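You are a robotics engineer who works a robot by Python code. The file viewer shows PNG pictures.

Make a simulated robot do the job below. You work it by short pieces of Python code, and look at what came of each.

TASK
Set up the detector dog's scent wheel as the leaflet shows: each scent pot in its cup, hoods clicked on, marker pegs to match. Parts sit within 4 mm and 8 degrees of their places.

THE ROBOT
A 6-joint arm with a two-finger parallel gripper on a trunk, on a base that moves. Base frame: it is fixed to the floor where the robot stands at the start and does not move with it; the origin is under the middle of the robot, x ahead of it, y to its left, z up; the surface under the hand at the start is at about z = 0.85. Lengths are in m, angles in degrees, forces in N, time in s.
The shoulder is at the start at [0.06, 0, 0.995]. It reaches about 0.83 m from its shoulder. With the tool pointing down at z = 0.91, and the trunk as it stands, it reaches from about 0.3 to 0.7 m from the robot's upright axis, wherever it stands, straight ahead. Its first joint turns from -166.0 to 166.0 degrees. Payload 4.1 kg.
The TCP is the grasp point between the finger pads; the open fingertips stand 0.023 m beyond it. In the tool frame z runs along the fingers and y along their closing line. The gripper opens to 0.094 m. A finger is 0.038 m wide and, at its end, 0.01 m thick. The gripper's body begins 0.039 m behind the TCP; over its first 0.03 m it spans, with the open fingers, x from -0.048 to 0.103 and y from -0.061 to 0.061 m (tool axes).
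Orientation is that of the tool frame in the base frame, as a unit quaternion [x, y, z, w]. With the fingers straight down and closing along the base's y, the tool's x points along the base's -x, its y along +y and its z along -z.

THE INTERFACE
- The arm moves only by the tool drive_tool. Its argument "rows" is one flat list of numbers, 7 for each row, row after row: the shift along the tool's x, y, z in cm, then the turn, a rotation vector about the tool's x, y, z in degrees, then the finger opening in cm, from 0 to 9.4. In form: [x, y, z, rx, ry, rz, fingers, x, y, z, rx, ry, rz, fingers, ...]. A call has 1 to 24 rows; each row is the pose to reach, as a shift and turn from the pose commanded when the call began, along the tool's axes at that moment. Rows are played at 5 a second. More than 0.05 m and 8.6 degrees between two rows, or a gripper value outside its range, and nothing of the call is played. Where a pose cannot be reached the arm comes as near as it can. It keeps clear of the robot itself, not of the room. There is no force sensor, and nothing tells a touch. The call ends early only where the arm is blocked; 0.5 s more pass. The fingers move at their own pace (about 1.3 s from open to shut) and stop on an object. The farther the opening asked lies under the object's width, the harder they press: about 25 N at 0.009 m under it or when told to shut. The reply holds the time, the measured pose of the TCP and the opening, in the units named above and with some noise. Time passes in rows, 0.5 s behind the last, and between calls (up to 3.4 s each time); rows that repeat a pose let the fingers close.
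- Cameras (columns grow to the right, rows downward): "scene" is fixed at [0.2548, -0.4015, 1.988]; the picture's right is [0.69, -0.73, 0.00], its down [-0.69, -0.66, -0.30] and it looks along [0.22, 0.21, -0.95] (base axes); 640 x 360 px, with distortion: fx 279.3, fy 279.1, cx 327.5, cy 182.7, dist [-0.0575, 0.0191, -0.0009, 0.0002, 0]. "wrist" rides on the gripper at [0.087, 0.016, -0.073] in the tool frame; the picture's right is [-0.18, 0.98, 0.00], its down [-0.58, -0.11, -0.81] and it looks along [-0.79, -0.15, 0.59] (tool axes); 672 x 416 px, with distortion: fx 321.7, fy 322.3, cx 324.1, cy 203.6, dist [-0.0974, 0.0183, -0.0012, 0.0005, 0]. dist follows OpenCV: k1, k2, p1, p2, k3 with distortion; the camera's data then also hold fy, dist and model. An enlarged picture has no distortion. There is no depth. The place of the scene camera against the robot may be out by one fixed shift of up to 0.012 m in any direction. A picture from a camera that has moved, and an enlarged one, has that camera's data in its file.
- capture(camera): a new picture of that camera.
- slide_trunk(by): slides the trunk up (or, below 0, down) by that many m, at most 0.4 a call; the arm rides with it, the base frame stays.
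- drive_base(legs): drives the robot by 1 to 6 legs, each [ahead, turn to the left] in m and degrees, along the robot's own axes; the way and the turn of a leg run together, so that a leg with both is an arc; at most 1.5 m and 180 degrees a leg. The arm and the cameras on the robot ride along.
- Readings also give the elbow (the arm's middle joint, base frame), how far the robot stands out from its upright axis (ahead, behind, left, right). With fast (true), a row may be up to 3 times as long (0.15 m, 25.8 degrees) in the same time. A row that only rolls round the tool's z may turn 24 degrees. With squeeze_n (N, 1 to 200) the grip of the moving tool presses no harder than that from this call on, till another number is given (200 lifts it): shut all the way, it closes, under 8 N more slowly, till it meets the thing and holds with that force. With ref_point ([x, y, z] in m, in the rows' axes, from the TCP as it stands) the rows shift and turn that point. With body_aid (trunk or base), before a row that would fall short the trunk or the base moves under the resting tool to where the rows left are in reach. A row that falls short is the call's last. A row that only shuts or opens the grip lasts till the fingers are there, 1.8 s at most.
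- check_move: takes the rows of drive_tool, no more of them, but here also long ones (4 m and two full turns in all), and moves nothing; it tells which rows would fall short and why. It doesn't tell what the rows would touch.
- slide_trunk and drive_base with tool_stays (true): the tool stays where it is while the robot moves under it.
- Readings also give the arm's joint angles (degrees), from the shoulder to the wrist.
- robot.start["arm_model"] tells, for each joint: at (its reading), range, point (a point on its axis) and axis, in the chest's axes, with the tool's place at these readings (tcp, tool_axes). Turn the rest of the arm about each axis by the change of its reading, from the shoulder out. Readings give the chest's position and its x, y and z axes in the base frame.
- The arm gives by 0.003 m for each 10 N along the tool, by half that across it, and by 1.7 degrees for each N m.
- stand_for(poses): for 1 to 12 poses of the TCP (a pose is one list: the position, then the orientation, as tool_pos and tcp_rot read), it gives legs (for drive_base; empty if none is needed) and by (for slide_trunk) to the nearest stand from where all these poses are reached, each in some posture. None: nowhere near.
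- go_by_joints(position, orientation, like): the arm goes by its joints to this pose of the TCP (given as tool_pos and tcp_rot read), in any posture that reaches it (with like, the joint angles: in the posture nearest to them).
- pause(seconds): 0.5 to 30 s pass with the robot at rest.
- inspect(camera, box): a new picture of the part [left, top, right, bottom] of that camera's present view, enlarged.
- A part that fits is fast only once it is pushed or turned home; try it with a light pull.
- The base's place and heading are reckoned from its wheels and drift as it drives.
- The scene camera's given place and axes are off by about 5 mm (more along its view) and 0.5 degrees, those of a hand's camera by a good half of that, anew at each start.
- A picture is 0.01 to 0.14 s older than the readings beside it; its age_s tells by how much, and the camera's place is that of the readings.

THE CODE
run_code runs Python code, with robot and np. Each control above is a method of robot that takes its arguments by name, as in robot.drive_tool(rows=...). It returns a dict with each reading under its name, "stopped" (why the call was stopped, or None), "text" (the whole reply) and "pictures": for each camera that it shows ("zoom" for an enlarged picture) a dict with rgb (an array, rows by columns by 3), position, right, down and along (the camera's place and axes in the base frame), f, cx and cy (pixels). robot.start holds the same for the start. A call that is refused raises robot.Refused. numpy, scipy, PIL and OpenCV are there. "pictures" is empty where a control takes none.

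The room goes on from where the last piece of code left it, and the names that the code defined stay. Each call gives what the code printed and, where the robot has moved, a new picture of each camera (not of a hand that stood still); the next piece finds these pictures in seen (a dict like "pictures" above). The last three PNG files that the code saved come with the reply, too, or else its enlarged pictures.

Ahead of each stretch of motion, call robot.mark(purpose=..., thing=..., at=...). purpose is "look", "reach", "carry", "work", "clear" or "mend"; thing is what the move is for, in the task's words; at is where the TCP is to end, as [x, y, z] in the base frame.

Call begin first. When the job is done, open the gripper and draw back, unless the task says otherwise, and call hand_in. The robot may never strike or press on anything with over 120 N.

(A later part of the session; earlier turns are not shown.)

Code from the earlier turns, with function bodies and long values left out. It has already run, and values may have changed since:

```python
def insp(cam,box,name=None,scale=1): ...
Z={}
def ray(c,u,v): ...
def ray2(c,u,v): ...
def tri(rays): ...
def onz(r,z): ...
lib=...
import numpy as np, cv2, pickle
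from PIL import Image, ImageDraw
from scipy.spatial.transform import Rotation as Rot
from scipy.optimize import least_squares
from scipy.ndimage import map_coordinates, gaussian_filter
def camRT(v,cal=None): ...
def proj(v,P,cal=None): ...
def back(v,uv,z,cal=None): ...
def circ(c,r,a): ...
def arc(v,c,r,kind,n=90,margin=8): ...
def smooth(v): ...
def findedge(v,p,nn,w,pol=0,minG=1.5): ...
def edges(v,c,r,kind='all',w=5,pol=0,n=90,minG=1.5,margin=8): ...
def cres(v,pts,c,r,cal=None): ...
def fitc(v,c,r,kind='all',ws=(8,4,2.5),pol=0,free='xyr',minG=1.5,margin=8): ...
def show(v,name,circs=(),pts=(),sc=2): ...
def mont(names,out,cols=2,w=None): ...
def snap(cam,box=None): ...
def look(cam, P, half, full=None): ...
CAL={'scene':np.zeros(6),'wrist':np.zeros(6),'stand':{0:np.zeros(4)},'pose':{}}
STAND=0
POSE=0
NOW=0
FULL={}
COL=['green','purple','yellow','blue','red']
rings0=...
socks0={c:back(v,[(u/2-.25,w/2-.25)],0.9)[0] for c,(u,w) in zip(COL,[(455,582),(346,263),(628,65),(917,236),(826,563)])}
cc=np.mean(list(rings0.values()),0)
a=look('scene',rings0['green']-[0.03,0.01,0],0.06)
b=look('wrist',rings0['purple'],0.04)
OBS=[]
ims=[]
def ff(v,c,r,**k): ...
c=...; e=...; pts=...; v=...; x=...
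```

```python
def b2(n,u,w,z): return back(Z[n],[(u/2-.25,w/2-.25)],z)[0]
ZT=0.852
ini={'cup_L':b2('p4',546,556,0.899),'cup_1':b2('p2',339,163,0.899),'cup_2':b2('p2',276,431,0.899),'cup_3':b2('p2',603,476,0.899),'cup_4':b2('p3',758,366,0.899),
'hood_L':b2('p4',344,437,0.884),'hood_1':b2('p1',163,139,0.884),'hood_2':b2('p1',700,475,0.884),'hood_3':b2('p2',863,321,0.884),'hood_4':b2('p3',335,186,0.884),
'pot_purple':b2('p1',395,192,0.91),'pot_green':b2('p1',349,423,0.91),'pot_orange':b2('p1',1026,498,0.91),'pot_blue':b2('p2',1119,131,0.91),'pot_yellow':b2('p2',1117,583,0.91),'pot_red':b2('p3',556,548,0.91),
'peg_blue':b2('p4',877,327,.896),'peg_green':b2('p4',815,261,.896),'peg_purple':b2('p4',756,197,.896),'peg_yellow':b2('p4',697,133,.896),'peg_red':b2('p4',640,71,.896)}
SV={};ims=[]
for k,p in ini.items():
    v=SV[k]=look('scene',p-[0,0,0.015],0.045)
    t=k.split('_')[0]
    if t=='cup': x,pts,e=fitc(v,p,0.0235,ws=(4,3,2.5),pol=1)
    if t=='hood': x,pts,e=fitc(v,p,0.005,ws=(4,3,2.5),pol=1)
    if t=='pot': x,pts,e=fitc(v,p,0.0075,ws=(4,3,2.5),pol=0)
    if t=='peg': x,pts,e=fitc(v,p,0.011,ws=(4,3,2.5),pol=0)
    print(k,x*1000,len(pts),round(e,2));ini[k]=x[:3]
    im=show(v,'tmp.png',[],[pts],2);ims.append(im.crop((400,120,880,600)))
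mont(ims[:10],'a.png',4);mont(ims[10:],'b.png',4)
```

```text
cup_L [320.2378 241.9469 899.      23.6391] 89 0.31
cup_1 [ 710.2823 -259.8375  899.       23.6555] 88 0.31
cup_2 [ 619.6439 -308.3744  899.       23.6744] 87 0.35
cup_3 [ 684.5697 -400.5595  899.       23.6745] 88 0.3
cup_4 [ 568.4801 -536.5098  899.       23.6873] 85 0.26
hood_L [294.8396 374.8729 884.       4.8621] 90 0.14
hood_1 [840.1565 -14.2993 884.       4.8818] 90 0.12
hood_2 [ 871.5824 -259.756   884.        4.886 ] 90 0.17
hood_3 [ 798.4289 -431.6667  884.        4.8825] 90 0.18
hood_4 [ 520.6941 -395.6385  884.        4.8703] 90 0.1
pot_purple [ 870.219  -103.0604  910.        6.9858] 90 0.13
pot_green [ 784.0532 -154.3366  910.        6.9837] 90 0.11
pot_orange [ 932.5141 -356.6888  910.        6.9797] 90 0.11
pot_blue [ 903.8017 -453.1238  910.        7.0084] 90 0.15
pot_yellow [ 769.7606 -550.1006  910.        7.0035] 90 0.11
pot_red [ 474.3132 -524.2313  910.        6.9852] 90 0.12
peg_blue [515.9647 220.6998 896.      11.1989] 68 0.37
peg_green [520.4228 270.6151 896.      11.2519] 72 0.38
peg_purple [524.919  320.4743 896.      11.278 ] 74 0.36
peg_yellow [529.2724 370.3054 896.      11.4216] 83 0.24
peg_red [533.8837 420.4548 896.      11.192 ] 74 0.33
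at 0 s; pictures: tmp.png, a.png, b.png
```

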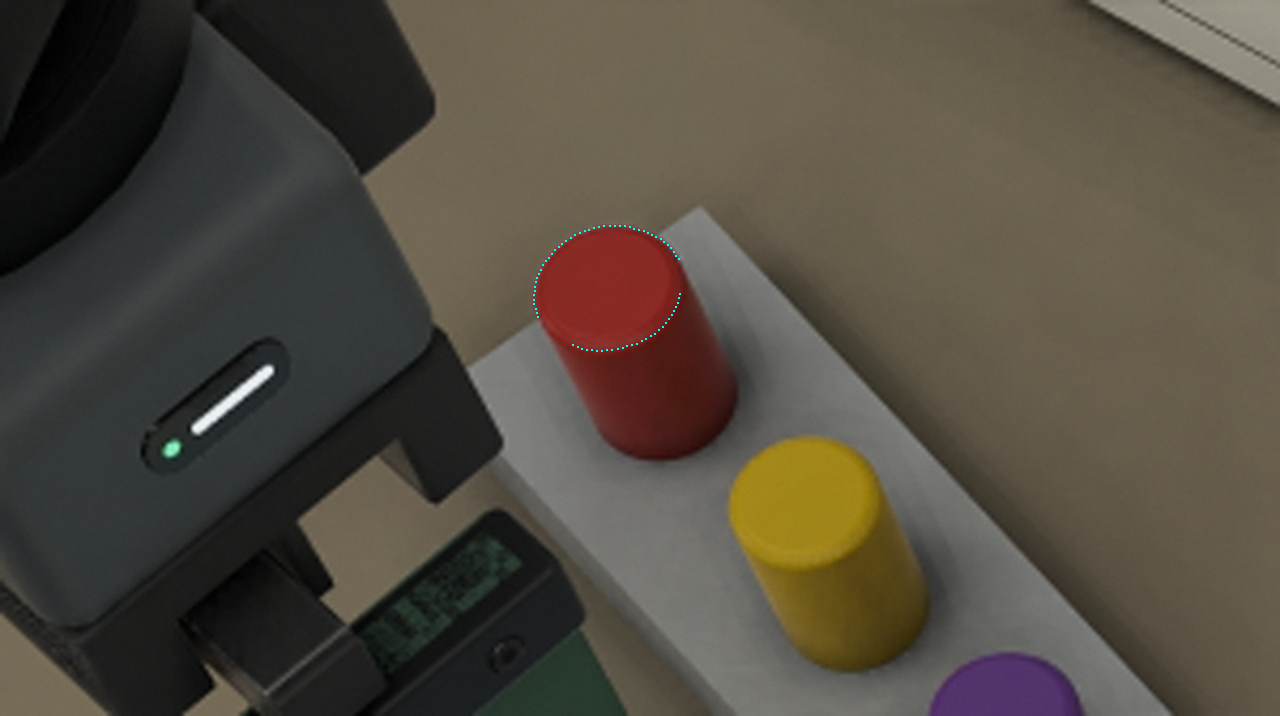

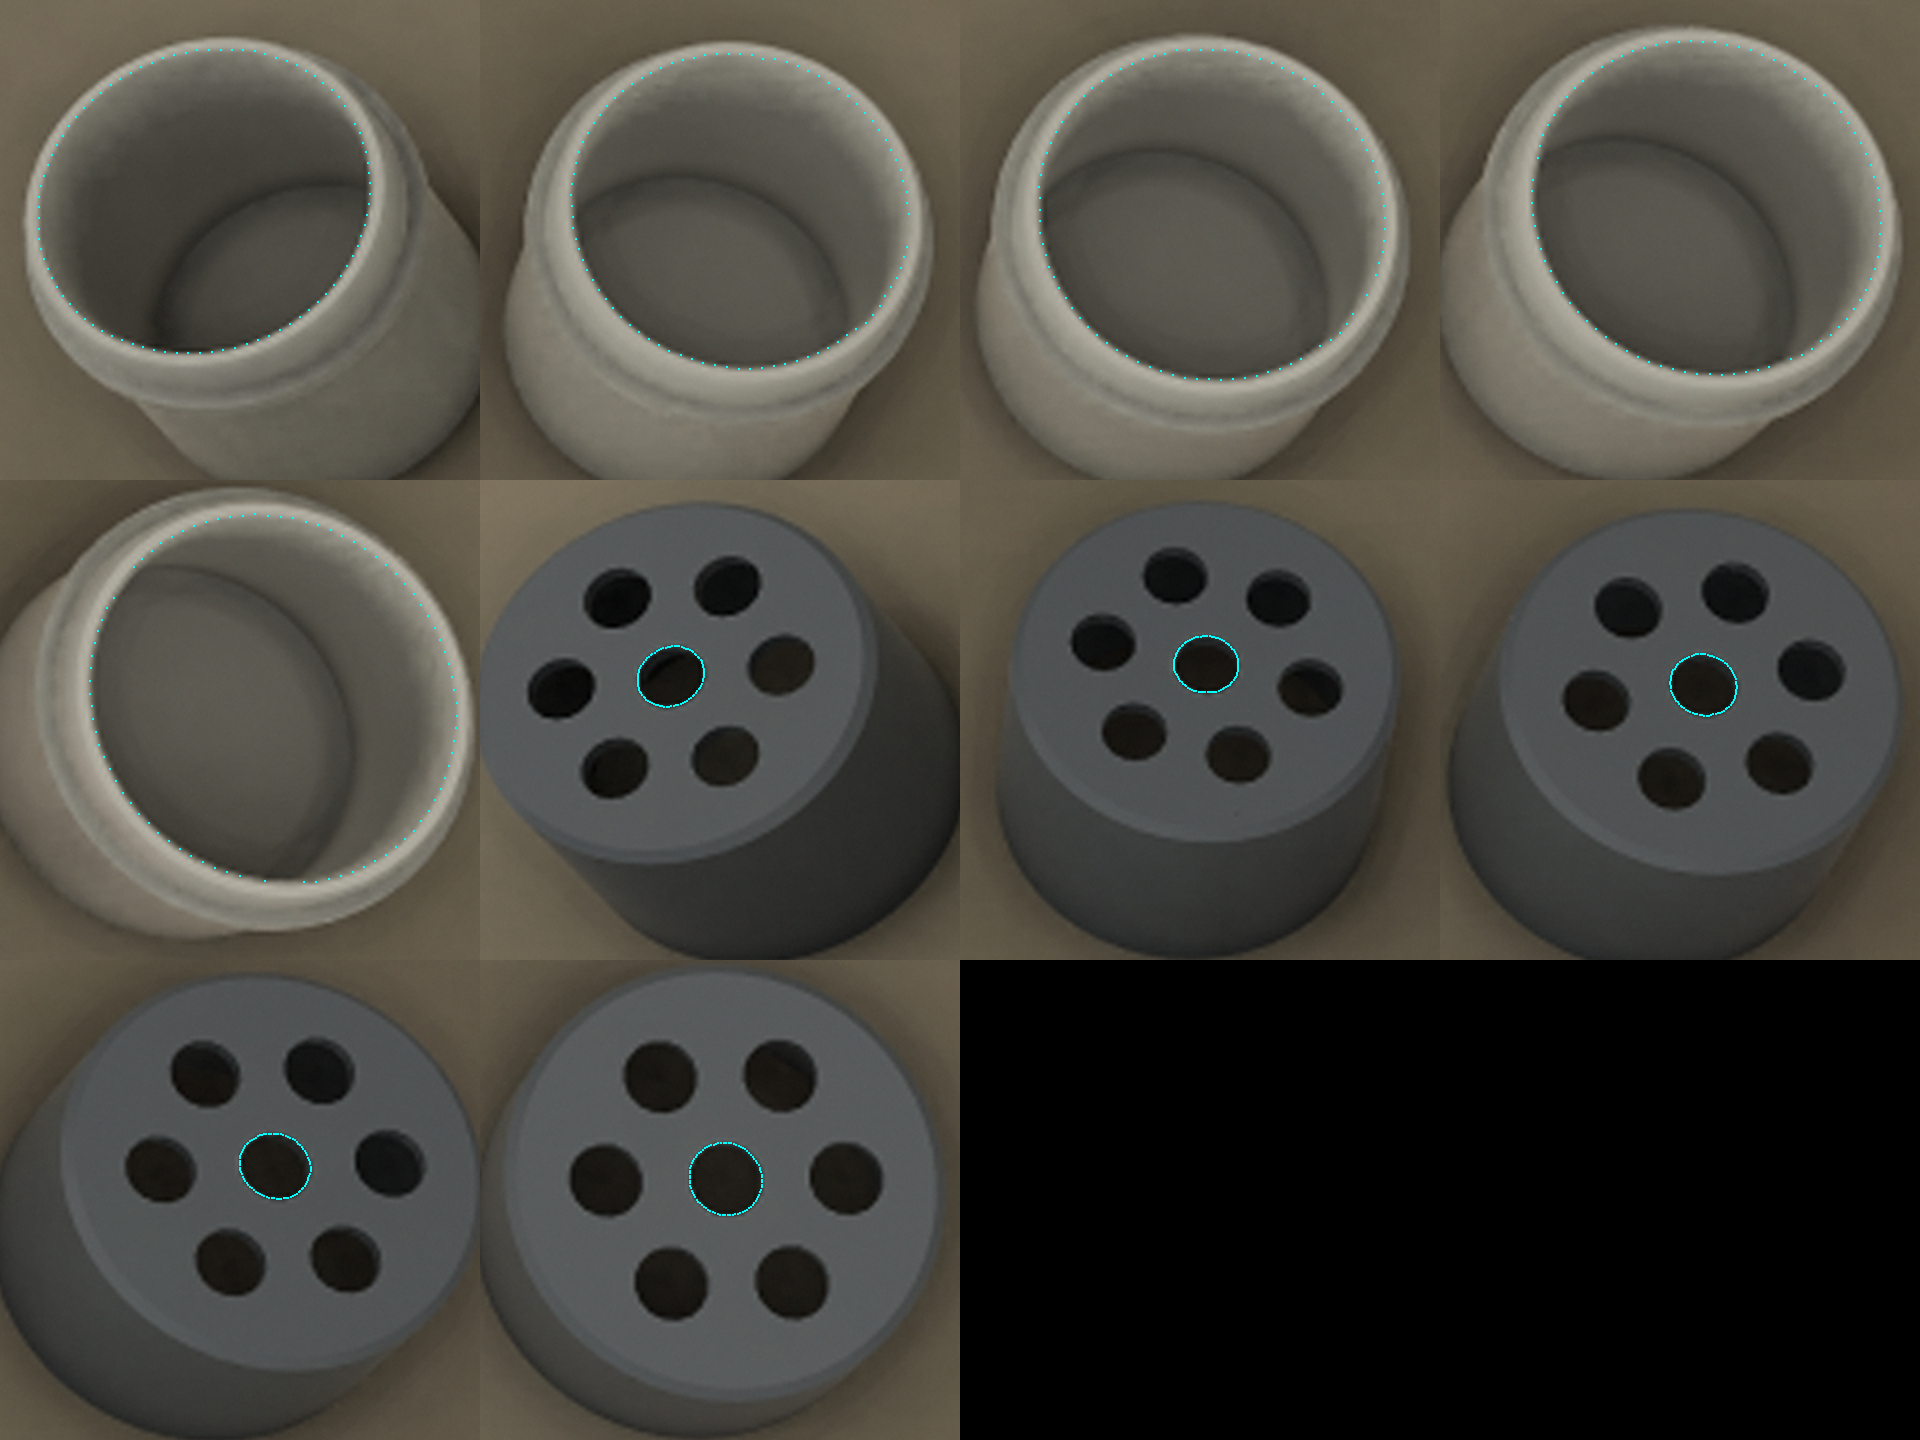

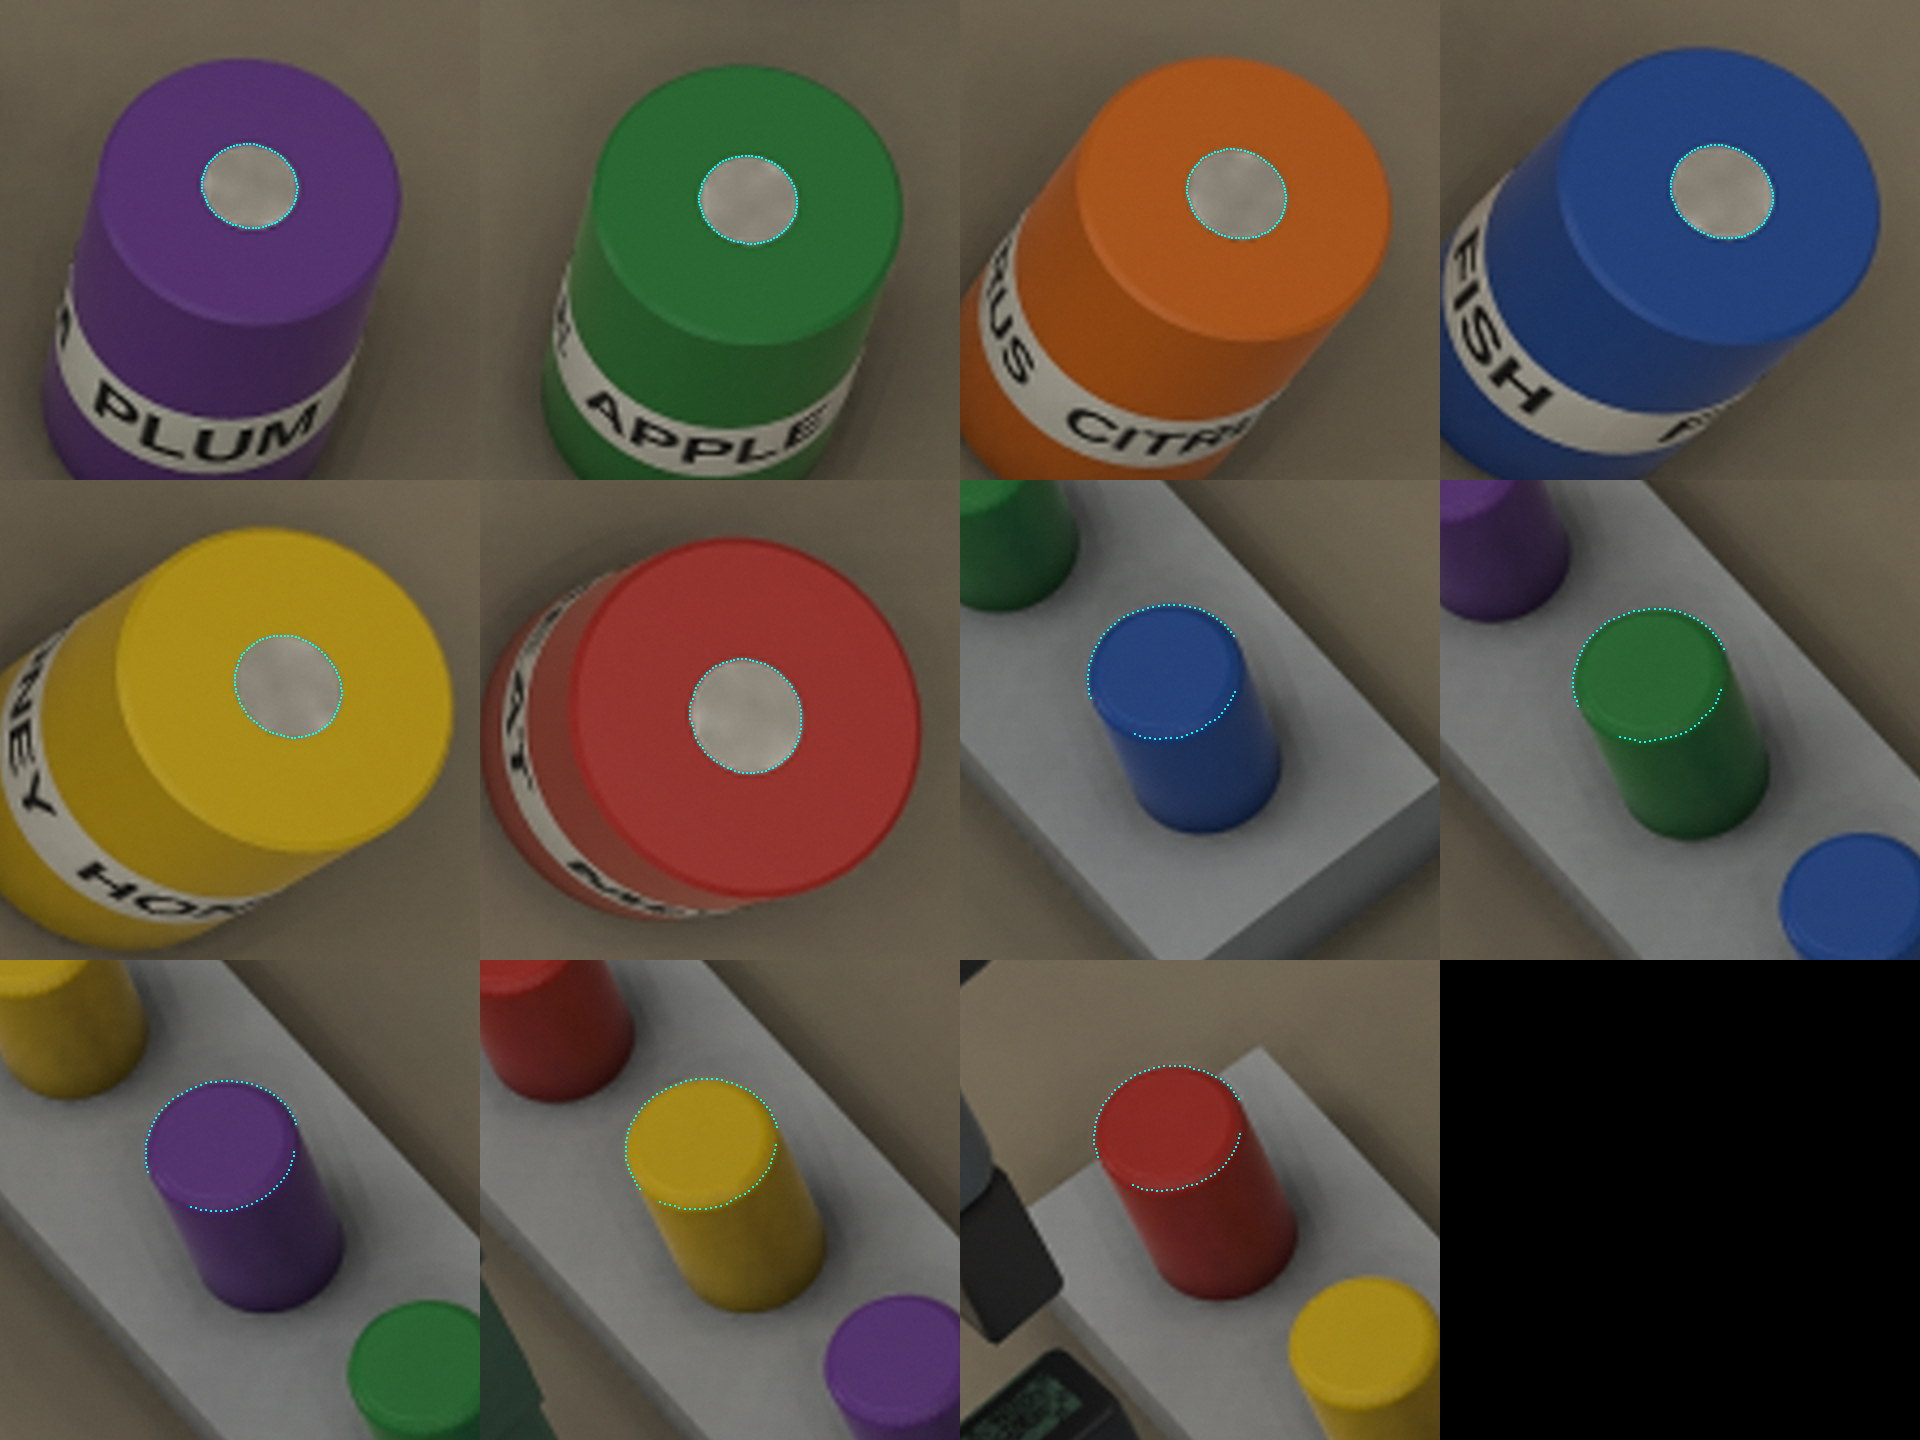

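```python
lib=r'''
# feature: (height param, radius param, arc, polarity)
FEAT={
'ring':{'top_out':('ring.h','ring.ro','all',0),'top_in':('ring.h','ring.rc','all',0),'low_out':('zero','ring.ro','near',0),'ch':('ring.hc','ring.ri',(100,260),0)},
'sock':{'top_out':('sock.h','sock.ro','all',0),'top_in':('sock.h','sock.rc','all',0),'low_out':('zero','sock.ro','near',0),'ch':('sock.hc','sock.ri',(100,260),0)},
'cup':{'rim':('cup.h','cup.ri','all',1),'bot':('cup.hb','cup.ro','near',0),'rimo':('cup.ho','cup.rro',(130,230),0)},
'hood':{'hole':('hood.h','hood.rh','all',1),'bot':('zero','hood.ro','near',0),'sh':('hood.hs','hood.ro','near',0),'top':('hood.h','hood.rt',(130,230),0)},
'pot':{'dot':('pot.hd','pot.rd','all',0),'bot':('pot.hb','pot.ro','near',0),'top':('pot.h','pot.rt','far',0)},
'peg':{'bot':('zero','peg.ro','near',0),'top':('peg.h','peg.rt','far',0)}}
def opos(obj,P=None,ws=None):
    P=P or PAR
    t,c=obj.split('_')[:2]
    if t in('ring','sock'):
        a=P['W.th%d'%(WS if ws is None else ws)]-COL.index(c)*np.radians(72);R=P['W.Rr'] if t=='ring' else P['W.Rs']
        return np.array([P['W.x']+R*np.cos(a),P['W.y']+R*np.sin(a),P['W.z']])
    z=P.get(obj+'.z')
    if z is None: z=P['rack.z'] if t=='peg' else P['T.z']
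    return np.array([P[obj+'.x'],P[obj+'.y'],z])
def fcirc(obj,feat,P=None,ws=None):
    P=P or PAR
    h,r=FEAT[obj.split('_')[0]][feat][:2]
    return opos(obj,P,ws)+[0,0,P[h]],P[r]
def mkcal(P):
    c={'scene':np.array([P['scene.%d'%i] for i in range(6)]),'wrist':np.array([P['wrist.%d'%i] for i in range(6)]),'stand':{},'pose':{}}
    for s in range(STAND+1): c['stand'][s]=np.array([P.get('st%d.%d'%(s,i),0) for i in range(4)])
    for k in P:
        if k.startswith('po') and k.endswith('.0') and k[2].isdigit():
            n=int(k[2:-2]);c['pose'][n]=np.array([P['po%d.%d'%(n,i)] for i in range(6)])
    return c
class Track(dict):
    def __init__(s,d): super().__init__(d);s.used=set()
    def __getitem__(s,k): s.used.add(k);return dict.__getitem__(s,k)
    def get(s,k,d=None):
        if k in s: s.used.add(k)
        return dict.get(s,k,d)
def obs_cal(o,P):
    v=o['v'];c={v['cam']:np.array([P['%s.%d'%(v['cam'],i)] for i in range(6)]),'stand':{},'pose':{}}
    if v['cam']=='wrist':
        s=v['stand'];c['stand'][s]=np.array([P.get('st%d.%d'%(s,i),0) for i in range(4)])
        n=v['pose']
        if 'po%d.0'%n in P: c['pose'][n]=np.array([P['po%d.%d'%(n,i)] for i in range(6)])
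    return c
def ores(o,P):
    if 'fn' in o: return o['fn'](P)
    pts=o['pts'];pts=pts[::max(1,len(pts)//16)]
    c,r=fcirc(o['obj'],o['feat'],P,o.get('ws',0))
    return cres(o['v'],pts,c,r,obs_cal(o,P))/o.get('sig',0.3)*np.sqrt(5/max(len(pts),10))
def BA(obs=None,free=None,it=6,verbose=True):
    global CAL,COV,NAMES
    obs=OBS if obs is None else obs
    dep=[]
    for o in obs:
        T=Track(PAR);ores(o,T);dep.append([k for k in T.used if k!='zero' and (free is None or free(k))])
    names=sorted(set(sum(dep,[])));ix={k:i for i,k in enumerate(names)};n=len(names)
    for _ in range(it):
        H=np.zeros((n,n));g=np.zeros(n);tot=0
        for o,d in zip(obs,dep):
            r=ores(o,PAR);o['rms']=np.sqrt((r**2).sum()/5)
            if not d: continue
            w=1/(1+(r**2).sum()/5/9) if 'fn' not in o else 1
            J=np.zeros((len(r),len(d)))
            for j,k in enumerate(d):
                x=PAR[k];PAR[k]=x+1e-6;J[:,j]=(ores(o,PAR)-r)/1e-6;PAR[k]=x
            ii=[ix[k] for k in d];H[np.ix_(ii,ii)]+=w*J.T@J;g[ii]+=w*J.T@r;tot+=w*(r**2).sum()
        for k in names:
            m,s=PRI.get(k,(PAR[k],0.05));H[ix[k],ix[k]]+=1/s**2;g[ix[k]]+=(PAR[k]-m)/s**2
        dx=-np.linalg.solve(H,g)
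        for k in names: PAR[k]+=dx[ix[k]]
        if np.abs(dx).max()<1e-5: break
    COV=np.linalg.inv(H);NAMES=ix;CAL=mkcal(PAR)
    if verbose: print('BA chi',round(tot,1),'obs',len(obs),'par',n,'bad',[(o.get('obj'),o.get('feat'),o['v']['cam'][0],o['v']['pose'],round(o['rms'],1)) for o in obs if o['rms']>3 and 'v' in o])
def pp(*pre):
    print('; '.join('%s %.2f(%.2f)'%(k,PAR[k]*1000,np.sqrt(COV[NAMES[k],NAMES[k]])*1000 if k in NAMES else 0) for k in sorted(PAR) if k.startswith(pre)))
def gmag(v):
    if '_g' not in v:
        im=smooth(v);gy,gx=np.gradient(im,axis=(0,1));v['_g']=(gx,gy)
    return v['_g']
def preshift(v,cs,w):
    # best picture shift of a set of circles [(c,r,kind,pol)]
    gx,gy=gmag(v);H,W=gx.shape[:2];s=np.arange(-w,w+1);S=np.zeros((len(s),len(s)))
    for c,r,kind,pol in cs:
        a=arc(v,c,r,kind,72);p=proj(v,circ(c,r,a));t=proj(v,circ(c,r,a+1e-3))-p;t/=np.linalg.norm(t,axis=1)[:,None]
        nn=np.stack([t[:,1],-t[:,0]],1);o=proj(v,circ(c,r*1.01,a))-p;nn*=np.sign((nn*o).sum(1))[:,None]
        for q,m in zip(np.round(p).astype(int),nn):
            ys=q[1]+s;xs=q[0]+s;ok=((ys>=0)&(ys<H))[:,None]&((xs>=0)&(xs<W))[None,:]
            ii=np.ix_(np.clip(ys,0,H-1),np.clip(xs,0,W-1));g=gx[ii]*m[0]+gy[ii]*m[1]
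            G=np.linalg.norm(g,axis=2)/1.73 if pol==0 else np.maximum(0,pol*g.mean(2))
            S+=ok*np.minimum(G,4)
    S=gaussian_filter(S,1.0);i,j=np.unravel_index(S.argmax(),S.shape)
    return np.array([s[j],s[i]],float)
def measure(v,obj,feats,w=0,ws=(3,2.5),free='xy',mask=None,add=True,pre=None,sig=0.3):
    t=obj.split('_')[0];out=[]
    cs={f:fcirc(obj,f)+FEAT[t][f][2:] for f in set(feats)|set(pre or [])}
    d=np.zeros(3)
    if w:
        sh=preshift(v,[cs[f] for f in (pre or feats)],w);c=cs[feats[0]][0];d=back(v,proj(v,c)+sh,c[2])[0]-c
    for f in feats:
        c,r,kind,pol=cs[f]
        x,pts,e=fitc(v,c+d,r,kind,ws,pol,free,minG=1.0)
        if mask is not None and len(pts): pts=pts[mask(pts)]
        if len(pts)<10 or e>1: continue
        out.append(dict(v=v,obj=obj,feat=f,pts=pts,ws=WS,e=e,d=x[:3]-c,r=x[3],sig=sig))
    if add: OBS.extend(out)
    return out
def crop_obs(v,os_,size=440,sc=1,extra=()):
    im=show(v,'/tmp/t.png',extra,[o['pts'] for o in os_],2)
    if os_:
        p=np.concatenate([o['pts'] for o in os_])*2;c=(p.max(0)+p.min(0))/2;h=max((p.max(0)-p.min(0)).max()/2*1.25,100)
        im=im.crop((int(c[0]-h),int(c[1]-h),int(c[0]+h),int(c[1]+h)))
    else: im=im.crop((im.width//2-im.height//2,0,im.width//2+im.height//2,im.height))
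    return im.resize((size,size),Image.LANCZOS)
'''
open('lib2.py','w').write(lib);exec(lib)
WS=0
PAR={'zero':0.,'W.x':.496,'W.y':-.0243,'W.z':.888,'W.th0':np.radians(-169.7),'W.Rr':.098,'W.Rs':.161,'T.z':.852,'rack.z':.867,
'ring.h':.012,'ring.ro':.0305,'ring.rc':.028,'ring.hc':.0105,'ring.ri':.0265,'sock.h':.012,'sock.ro':.009,'sock.rc':.0055,'sock.hc':.0105,'sock.ri':.0043,
'cup.h':.047,'cup.ri':.02365,'cup.hb':0.0,'cup.ro':.026,'cup.ho':.047,'cup.rro':.0255,
'hood.h':.032,'hood.rh':.00488,'hood.ro':.0295,'hood.hs':.03,'hood.rt':.028,
'pot.hd':.058,'pot.rd':.007,'pot.hb':0.,'pot.ro':.022,'pot.h':.057,'pot.rt':.022,'peg.ro':.0115,'peg.h':.029,'peg.rt':.0112}
for k,p in ini.items(): PAR[k+'.x']=p[0];PAR[k+'.y']=p[1]
PRI={}
for i in range(6):
    PAR['scene.%d'%i]=0.;PAR['wrist.%d'%i]=0.
    PRI['scene.%d'%i]=(0,[.008,.008,.012,.009,.009,.009][i]);PRI['wrist.%d'%i]=(0,[.003,.003,.003,.005,.005,.005][i])
OBS0=OBS;OBS=[o for o in OBS0 if not(o['v']['cam']=='wrist' and 'red' in o['obj'])]
# heights from bottom arcs, scene camera
for k in ini:
    v=SV[k];t=k.split('_')[0]
    c,r=fcirc(k,'bot')
    x,pts,e=fitc(v,c,r,'near',(8,4,2.5),0,'zr',minG=1.0)
    print(k,'bot',x*1000,len(pts),round(e,2),end=' | ')
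    f={'cup':'rimo','hood':'sh','pot':'top','peg':'top'}[t];c,r=fcirc(k,f)
    x,pts,e=fitc(v,c,r,FEAT[t][f][2],(4,2.5),0,'zr',minG=1.0)
    print(f,x[2:]*1000,len(pts),round(e,2))
```

```text
cup_L bot [320.2378 241.9469 849.2566  25.5552] 37 0.44 | rimo [897.9943  25.8693] 45 0.15
cup_1 bot [ 710.2823 -259.8375  849.927    25.846 ] 45 0.16 | rimo [897.9131  25.8516] 45 0.13
cup_2 bot [ 619.6439 -308.3744  849.6193   25.7788] 45 0.17 | rimo [898.528  25.583] 43 0.33
cup_3 bot [ 684.5697 -400.5595  849.8069   25.8413] 45 0.16 | rimo [897.5858  25.9286] 44 0.21
cup_4 bot [ 568.4801 -536.5098  850.2228   25.9316] 38 0.43 | rimo [900.4385  24.9214] 41 0.2
hood_L bot [294.8396 374.8729 847.7291  29.3648] 40 0.21 | sh [882.5234  29.4651] 41 0.21
hood_1 bot [840.1565 -14.2993 848.1315  29.6021] 45 0.18 | sh [882.4132  29.4954] 40 0.13
hood_2 bot [ 871.5824 -259.756   848.1539   29.6074] 45 0.14 | sh [882.4336  29.5213] 41 0.2
hood_3 bot [ 798.4289 -431.6667  848.4429   29.6742] 45 0.24 | sh [882.4779  29.5154] 42 0.22
hood_4 bot [ 520.6941 -395.6385  849.6963   29.7094] 37 0.13 | sh [883.2583  29.5878] 41 0.19
pot_purple bot [ 870.219  -103.0604  847.3416   22.3017] 41 0.45 | top [908.7081  22.336 ] 45 0.18
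pot_green bot [ 784.0532 -154.3366  847.6085   22.3416] 45 0.36 | top [908.915   22.2985] 45 0.15
pot_orange bot [ 932.5141 -356.6888  847.5119   22.185 ] 45 0.19 | top [908.6837  22.2767] 45 0.15
pot_blue bot [ 903.8017 -453.1238  847.7511   22.3743] 45 0.23 | top [908.7677  22.3055] 45 0.11
pot_yellow bot [ 769.7606 -550.1006  847.5483   22.1043] 45 0.3 | top [908.4103  22.3264] 45 0.15
pot_red bot [ 474.3132 -524.2313  868.212    22.8791] 29 0.34 | top [909.2735  22.2261] 45 0.1
peg_blue bot [515.9647 220.6998 867.4883  11.4783] 45 0.3 | top [895.3428  11.4918] 45 0.17
peg_green bot [520.4228 270.6151 867.442   11.4296] 45 0.23 | top [895.5498  11.4743] 45 0.14
peg_purple bot [524.919  320.4743 867.7275  11.4929] 45 0.19 | top [895.5526  11.505 ] 45 0.15
peg_yellow bot [529.2724 370.3054 867.8477  11.4812] 45 0.3 | top [896.0761  11.3734] 45 0.12
peg_red bot [533.8837 420.4548 867.6595  11.4794] 45 0.2 | top [895.6519  11.4046] 45 0.2
at 0 s; pictures: none, as the robot has not moved
```

```python
PAR.update({'T.z':.848,'cup.h':.051,'cup.hb':.0018,'cup.ro':.0258,'cup.ho':.050,'cup.rro':.02585,'hood.h':.036,'hood.ro':.0295,'hood.hs':.0344,'hood.rt':.029,'pot.hd':.062,'pot.hb':0,'pot.h':.0607,'pot.rt':.0223,'pot.ro':.0223,'rack.z':.8676,'peg.h':.028,'peg.rt':.01148})
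FEAT['hood']['top']=('hood.hs','hood.ro',(130,230),0)
PRI['pot.hb']=(0.0003,.0005);PRI['cup.hb']=(0.001,.0015)
for k in ini:
    t=k.split('_')[0]
    fs={'cup':['rim','bot','rimo'],'hood':['hole','bot','sh'],'pot':['dot','top','bot'],'peg':['bot','top']}[t]
    if k in('pot_red','cup_4','hood_4'): fs=[f for f in fs if f!='bot']
    measure(SV[k],k,fs)
BA()
ims=[]
for k,fs in [('peg_'+c,['bot','top']) for c in COL]+[('cup_1',['rim','bot']),('cup_2',['rim','bot']),('cup_3',['rim']),('hood_1',['hole','sh','bot']),('hood_3',['hole','sh','bot']),('pot_yellow',['dot','top','bot'])]:
    v=look('wrist',opos(k)+[0,0,.025],.045)
    o=measure(v,k,fs,w=18,ws=(6,4,2.5),sig=0.5);print(k,[(q['feat'],np.round(q['d'][:2]*1000,1),len(q['pts']),round(q['e'],2)) for q in o]);ims.append(crop_obs(v,o))
mont(ims,'a.png',4)
BA();pp('W','T','rack','scene','wrist','cup.','hood.','pot.','peg.')
```

```text
BA chi 178.0 obs 70 par 85 bad []
peg_green [('bot', array([ 2.1, -4.1]), 44, np.float64(0.32)), ('top', array([ 2.6, -3.9]), 39, np.float64(0.37))]
peg_purple [('bot', array([ 2.1, -3.4]), 45, np.float64(0.3)), ('top', array([ 2.7, -3.1]), 40, np.float64(0.34))]
peg_yellow [('bot', array([ 2.2, -2.7]), 45, np.float64(0.18)), ('top', array([ 3. , -2.4]), 41, np.float64(0.26))]
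peg_blue [('bot', array([ 2. , -4.8]), 42, np.float64(0.31)), ('top', array([ 2.6, -4.8]), 44, np.float64(0.49))]
peg_red [('bot', array([ 2.2, -2. ]), 45, np.float64(0.21)), ('top', array([ 2.8, -1.6]), 43, np.float64(0.35))]
cup_1 [('rim', array([ 3.4, -8.9]), 57, np.float64(0.55)), ('bot', array([ 3.4, -8. ]), 39, np.float64(0.4))]
cup_2 [('rim', array([ 2.9, -8.6]), 50, np.float64(0.46)), ('bot', array([ 2.5, -8.4]), 39, np.float64(0.38))]
cup_3 [('rim', array([ 3.8, -9.7]), 52, np.float64(0.45))]
hood_1 [('hole', array([ 5.6, -6.4]), 90, np.float64(0.27)), ('sh', array([ 5. , -6.1]), 43, np.float64(0.25)), ('bot', array([ 4.5, -5.8]), 45, np.float64(0.31))]
hood_3 [('hole', array([  5.1, -11. ]), 90, np.float64(0.25)), ('sh', array([  4.5, -10.2]), 43, np.float64(0.28)), ('bot', array([ 4.1, -9.6]), 45, np.float64(0.3))]
pot_yellow [('dot', array([  6.2, -16. ]), 82, np.float64(0.12)), ('bot', array([  5.1, -13.8]), 39, np.float64(0.38))]
BA chi 257.7 obs 93 par 85 bad []
T.z 853.81(4.85); W.Rr 97.50(0.92); W.Rs 160.18(1.52); W.th0 -2957.66(4.05); W.x 494.23(3.12); W.y -26.27(3.31); W.z 890.35(29.02); cup.h 49.68(0.48); cup.hb 0.97(0.09); cup.ho 49.10(0.53); cup.ri 23.44(0.22); cup.ro 25.67(0.25); cup.rro 25.41(0.26); hood.h 35.77(0.34); hood.hs 34.35(0.33); hood.rh 4.83(0.05); hood.ro 29.25(0.28); hood.rt 29.00(0.00); peg.h 27.74(0.29); peg.ro 11.39(0.11); peg.rt 11.38(0.11); pot.h 62.51(0.60); pot.hb 1.80(0.09); pot.hd 63.87(0.61); pot.rd 6.90(0.07); pot.ro 21.96(0.21); pot.rt 22.04(0.21); rack.z 872.02(4.72); scene.0 3.87(4.57); scene.1 -2.68(3.67); scene.2 4.60(8.32); scene.3 -2.87(0.32); scene.4 -3.54(1.25); scene.5 -2.80(3.86); wrist.0 -0.01(2.83); wrist.1 -0.21(2.87); wrist.2 -0.67(2.81); wrist.3 -5.66(0.26); wrist.4 -3.27(3.27); wrist.5 -0.46(2.39)
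at 0 s; pictures: t.png, a.png
```

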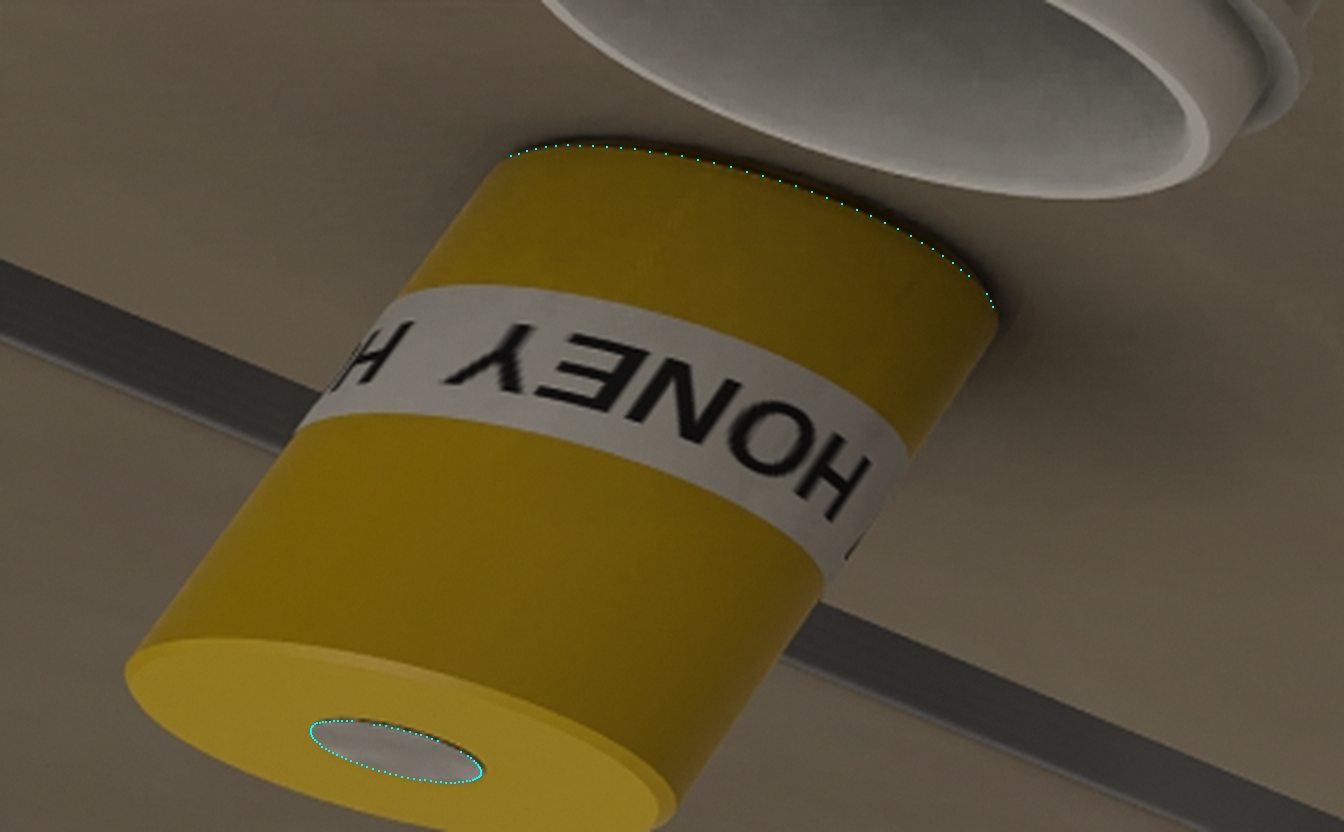

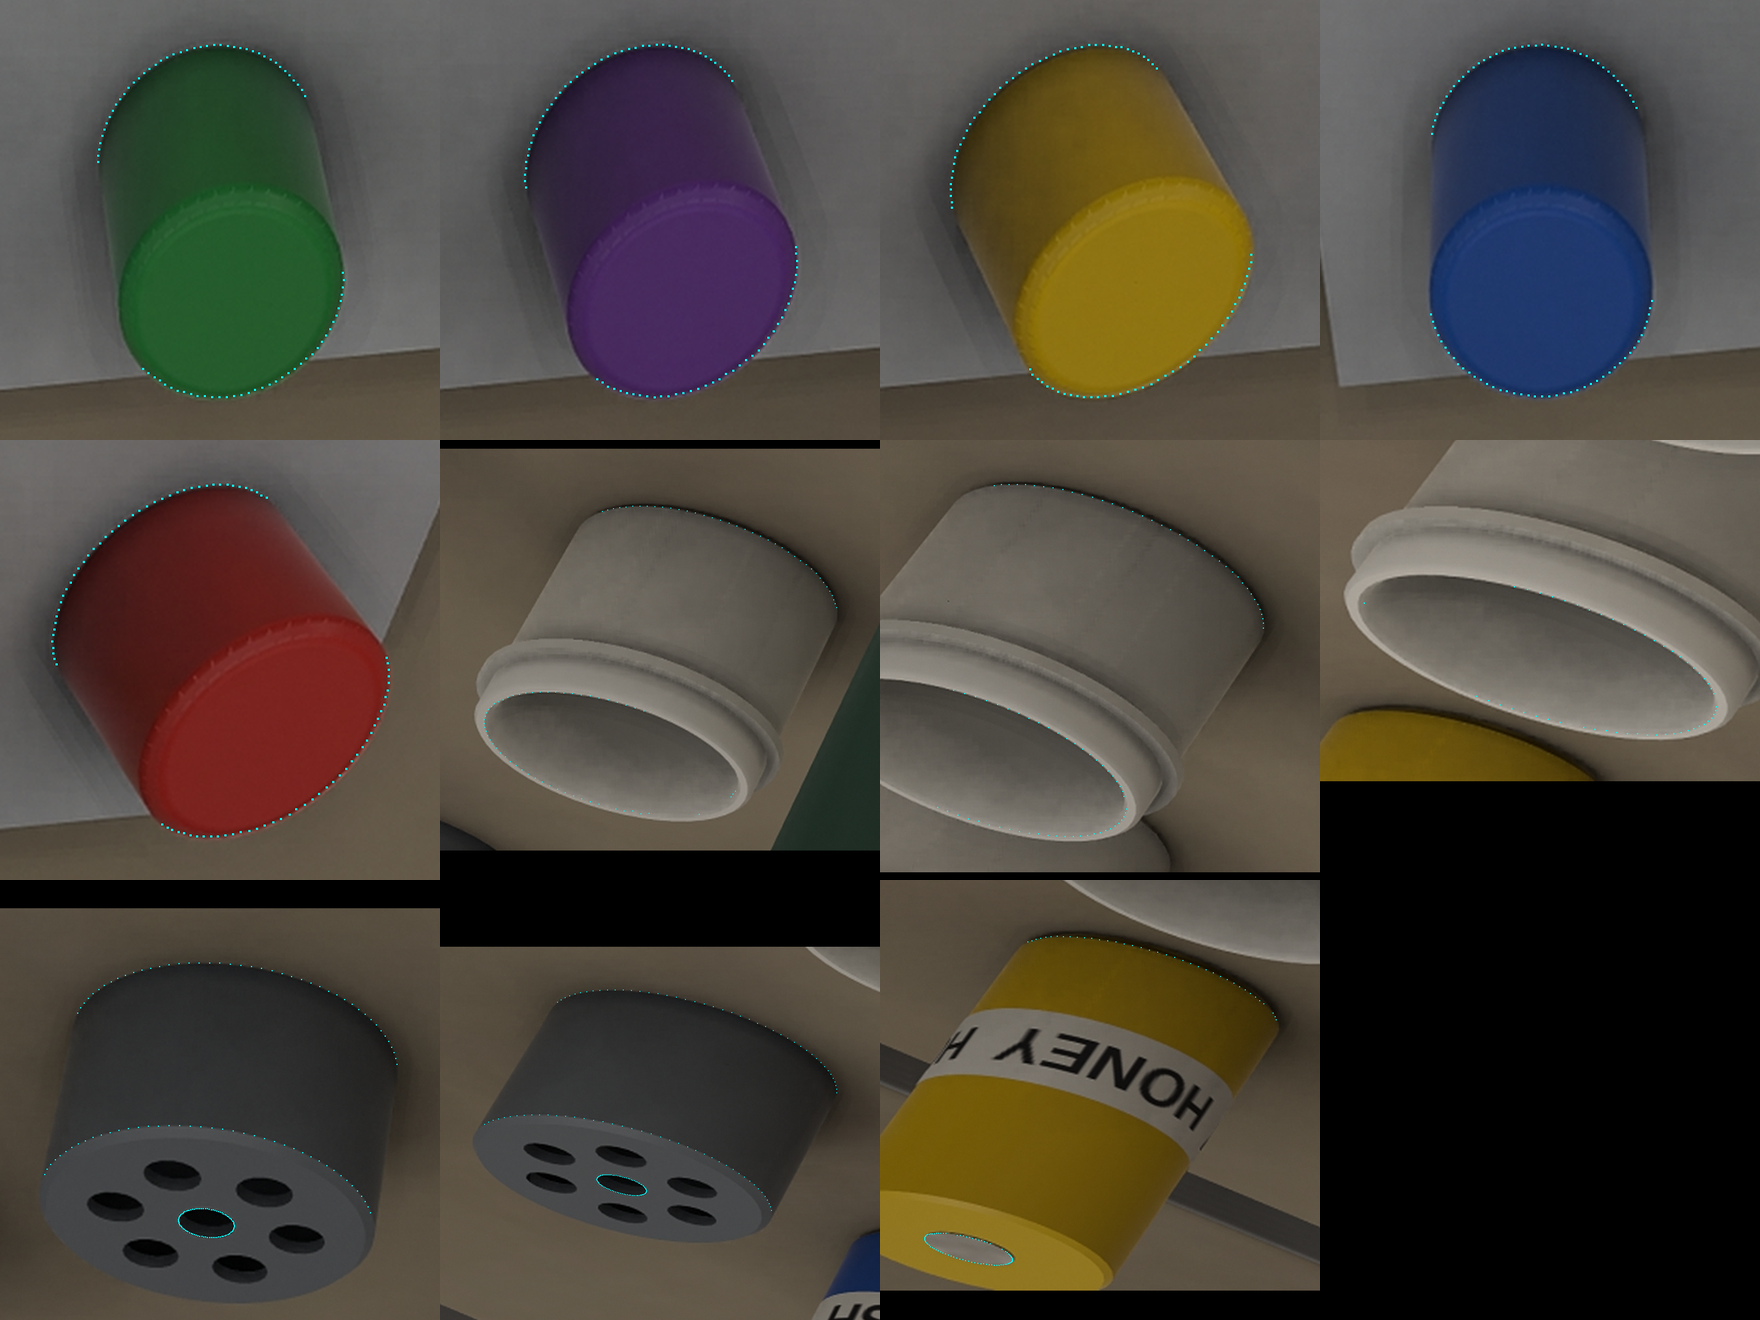

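```python
s=open('lib1.py').read().replace("    im.save(name)\n    return im","    if name: im.save(name)\n    return im");open('lib1.py','w').write(s);exec(s)
s=open('lib2.py').read().replace("'/tmp/t.png'","None");open('lib2.py','w').write(s);F_=FEAT;exec(s);FEAT=F_
ims=[]
for k in ['ring_purple','ring_yellow','ring_red','sock_yellow','sock_red']:
    v=look('wrist',opos(k)+[0,0,.008],.045 if 'ring' in k else .03)
    t=k[:4]
    o=measure(v,k,['top_out'],ws=(3,2.5),sig=.4) if 'red' in k else []
    for f,fr in (('top_in','r'),('low_out','z'),('ch','zr')):
        c,r=fcirc(k,f);x,pts,e=fitc(v,c,r,FEAT[t][f][2],(5,3,2.5),0,fr,minG=.8);print(k,f,(x[2]-PAR['W.z'])*1000,x[3]*1000,len(pts),round(e,2));o.append(dict(pts=pts))
    ims.append(crop_obs(v,o,600))
mont(ims,'a.png',3)
v=look('wrist',opos('cup_1')+[0,0,.025],.045)
c=opos('cup_1')
show(v,'b.png',[np.r_[c+[0,0,z],r] for z,r in[(.040,.0275),(.0497,.0255),(.001,.0257)]])
v=SV['cup_4'];c=opos('cup_4')
x,pts,e=fitc(v,c+[0,0,.003],.0228,(120,240),(6,3,2.5),1,'z',minG=.5);print('floor',(x[2]-c[2])*1000,e)
show(v,'c.png',[np.r_[c+[0,0,z],r] for z,r in[(.040,.0275),(.003,.0228)]],[pts])
```

```text
ring_purple top_in 13.157809004740617 27.80719066631886 89 0.14
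ring_purple low_out -0.8392815655633434 30.298806137473917 39 0.16
ring_purple ch 11.684928162808085 26.314510829869715 45 0.1
ring_yellow top_in 13.157809004740617 27.797571838958692 81 0.14
ring_yellow low_out -0.831213568459499 30.298806137473917 41 0.16
ring_yellow ch 11.602342173757997 26.330467471403466 39 0.12
ring_red top_in 13.157809004740617 27.80945367427211 87 0.16
ring_red low_out -0.7926208616567676 30.298806137473917 40 0.13
ring_red ch 11.657235006699906 26.335800004458566 45 0.07
sock_yellow top_in 13.19258723395711 5.5437750891783315 88 0.39
sock_yellow low_out -0.7453620164009633 8.933583947982045 44 0.19
sock_yellow ch 12.071290425036185 4.350266395761973 45 0.09
sock_red top_in 13.19258723395711 5.549866397203461 88 0.19
sock_red low_out -0.7864731953953763 8.933583947982045 39 0.19
sock_red ch 5.549338500682621 9.558373676860493 7 0.53
floor 7.303285848956453 0.35721469762725716
at 0 s; pictures: a.png, b.png, c.png
```

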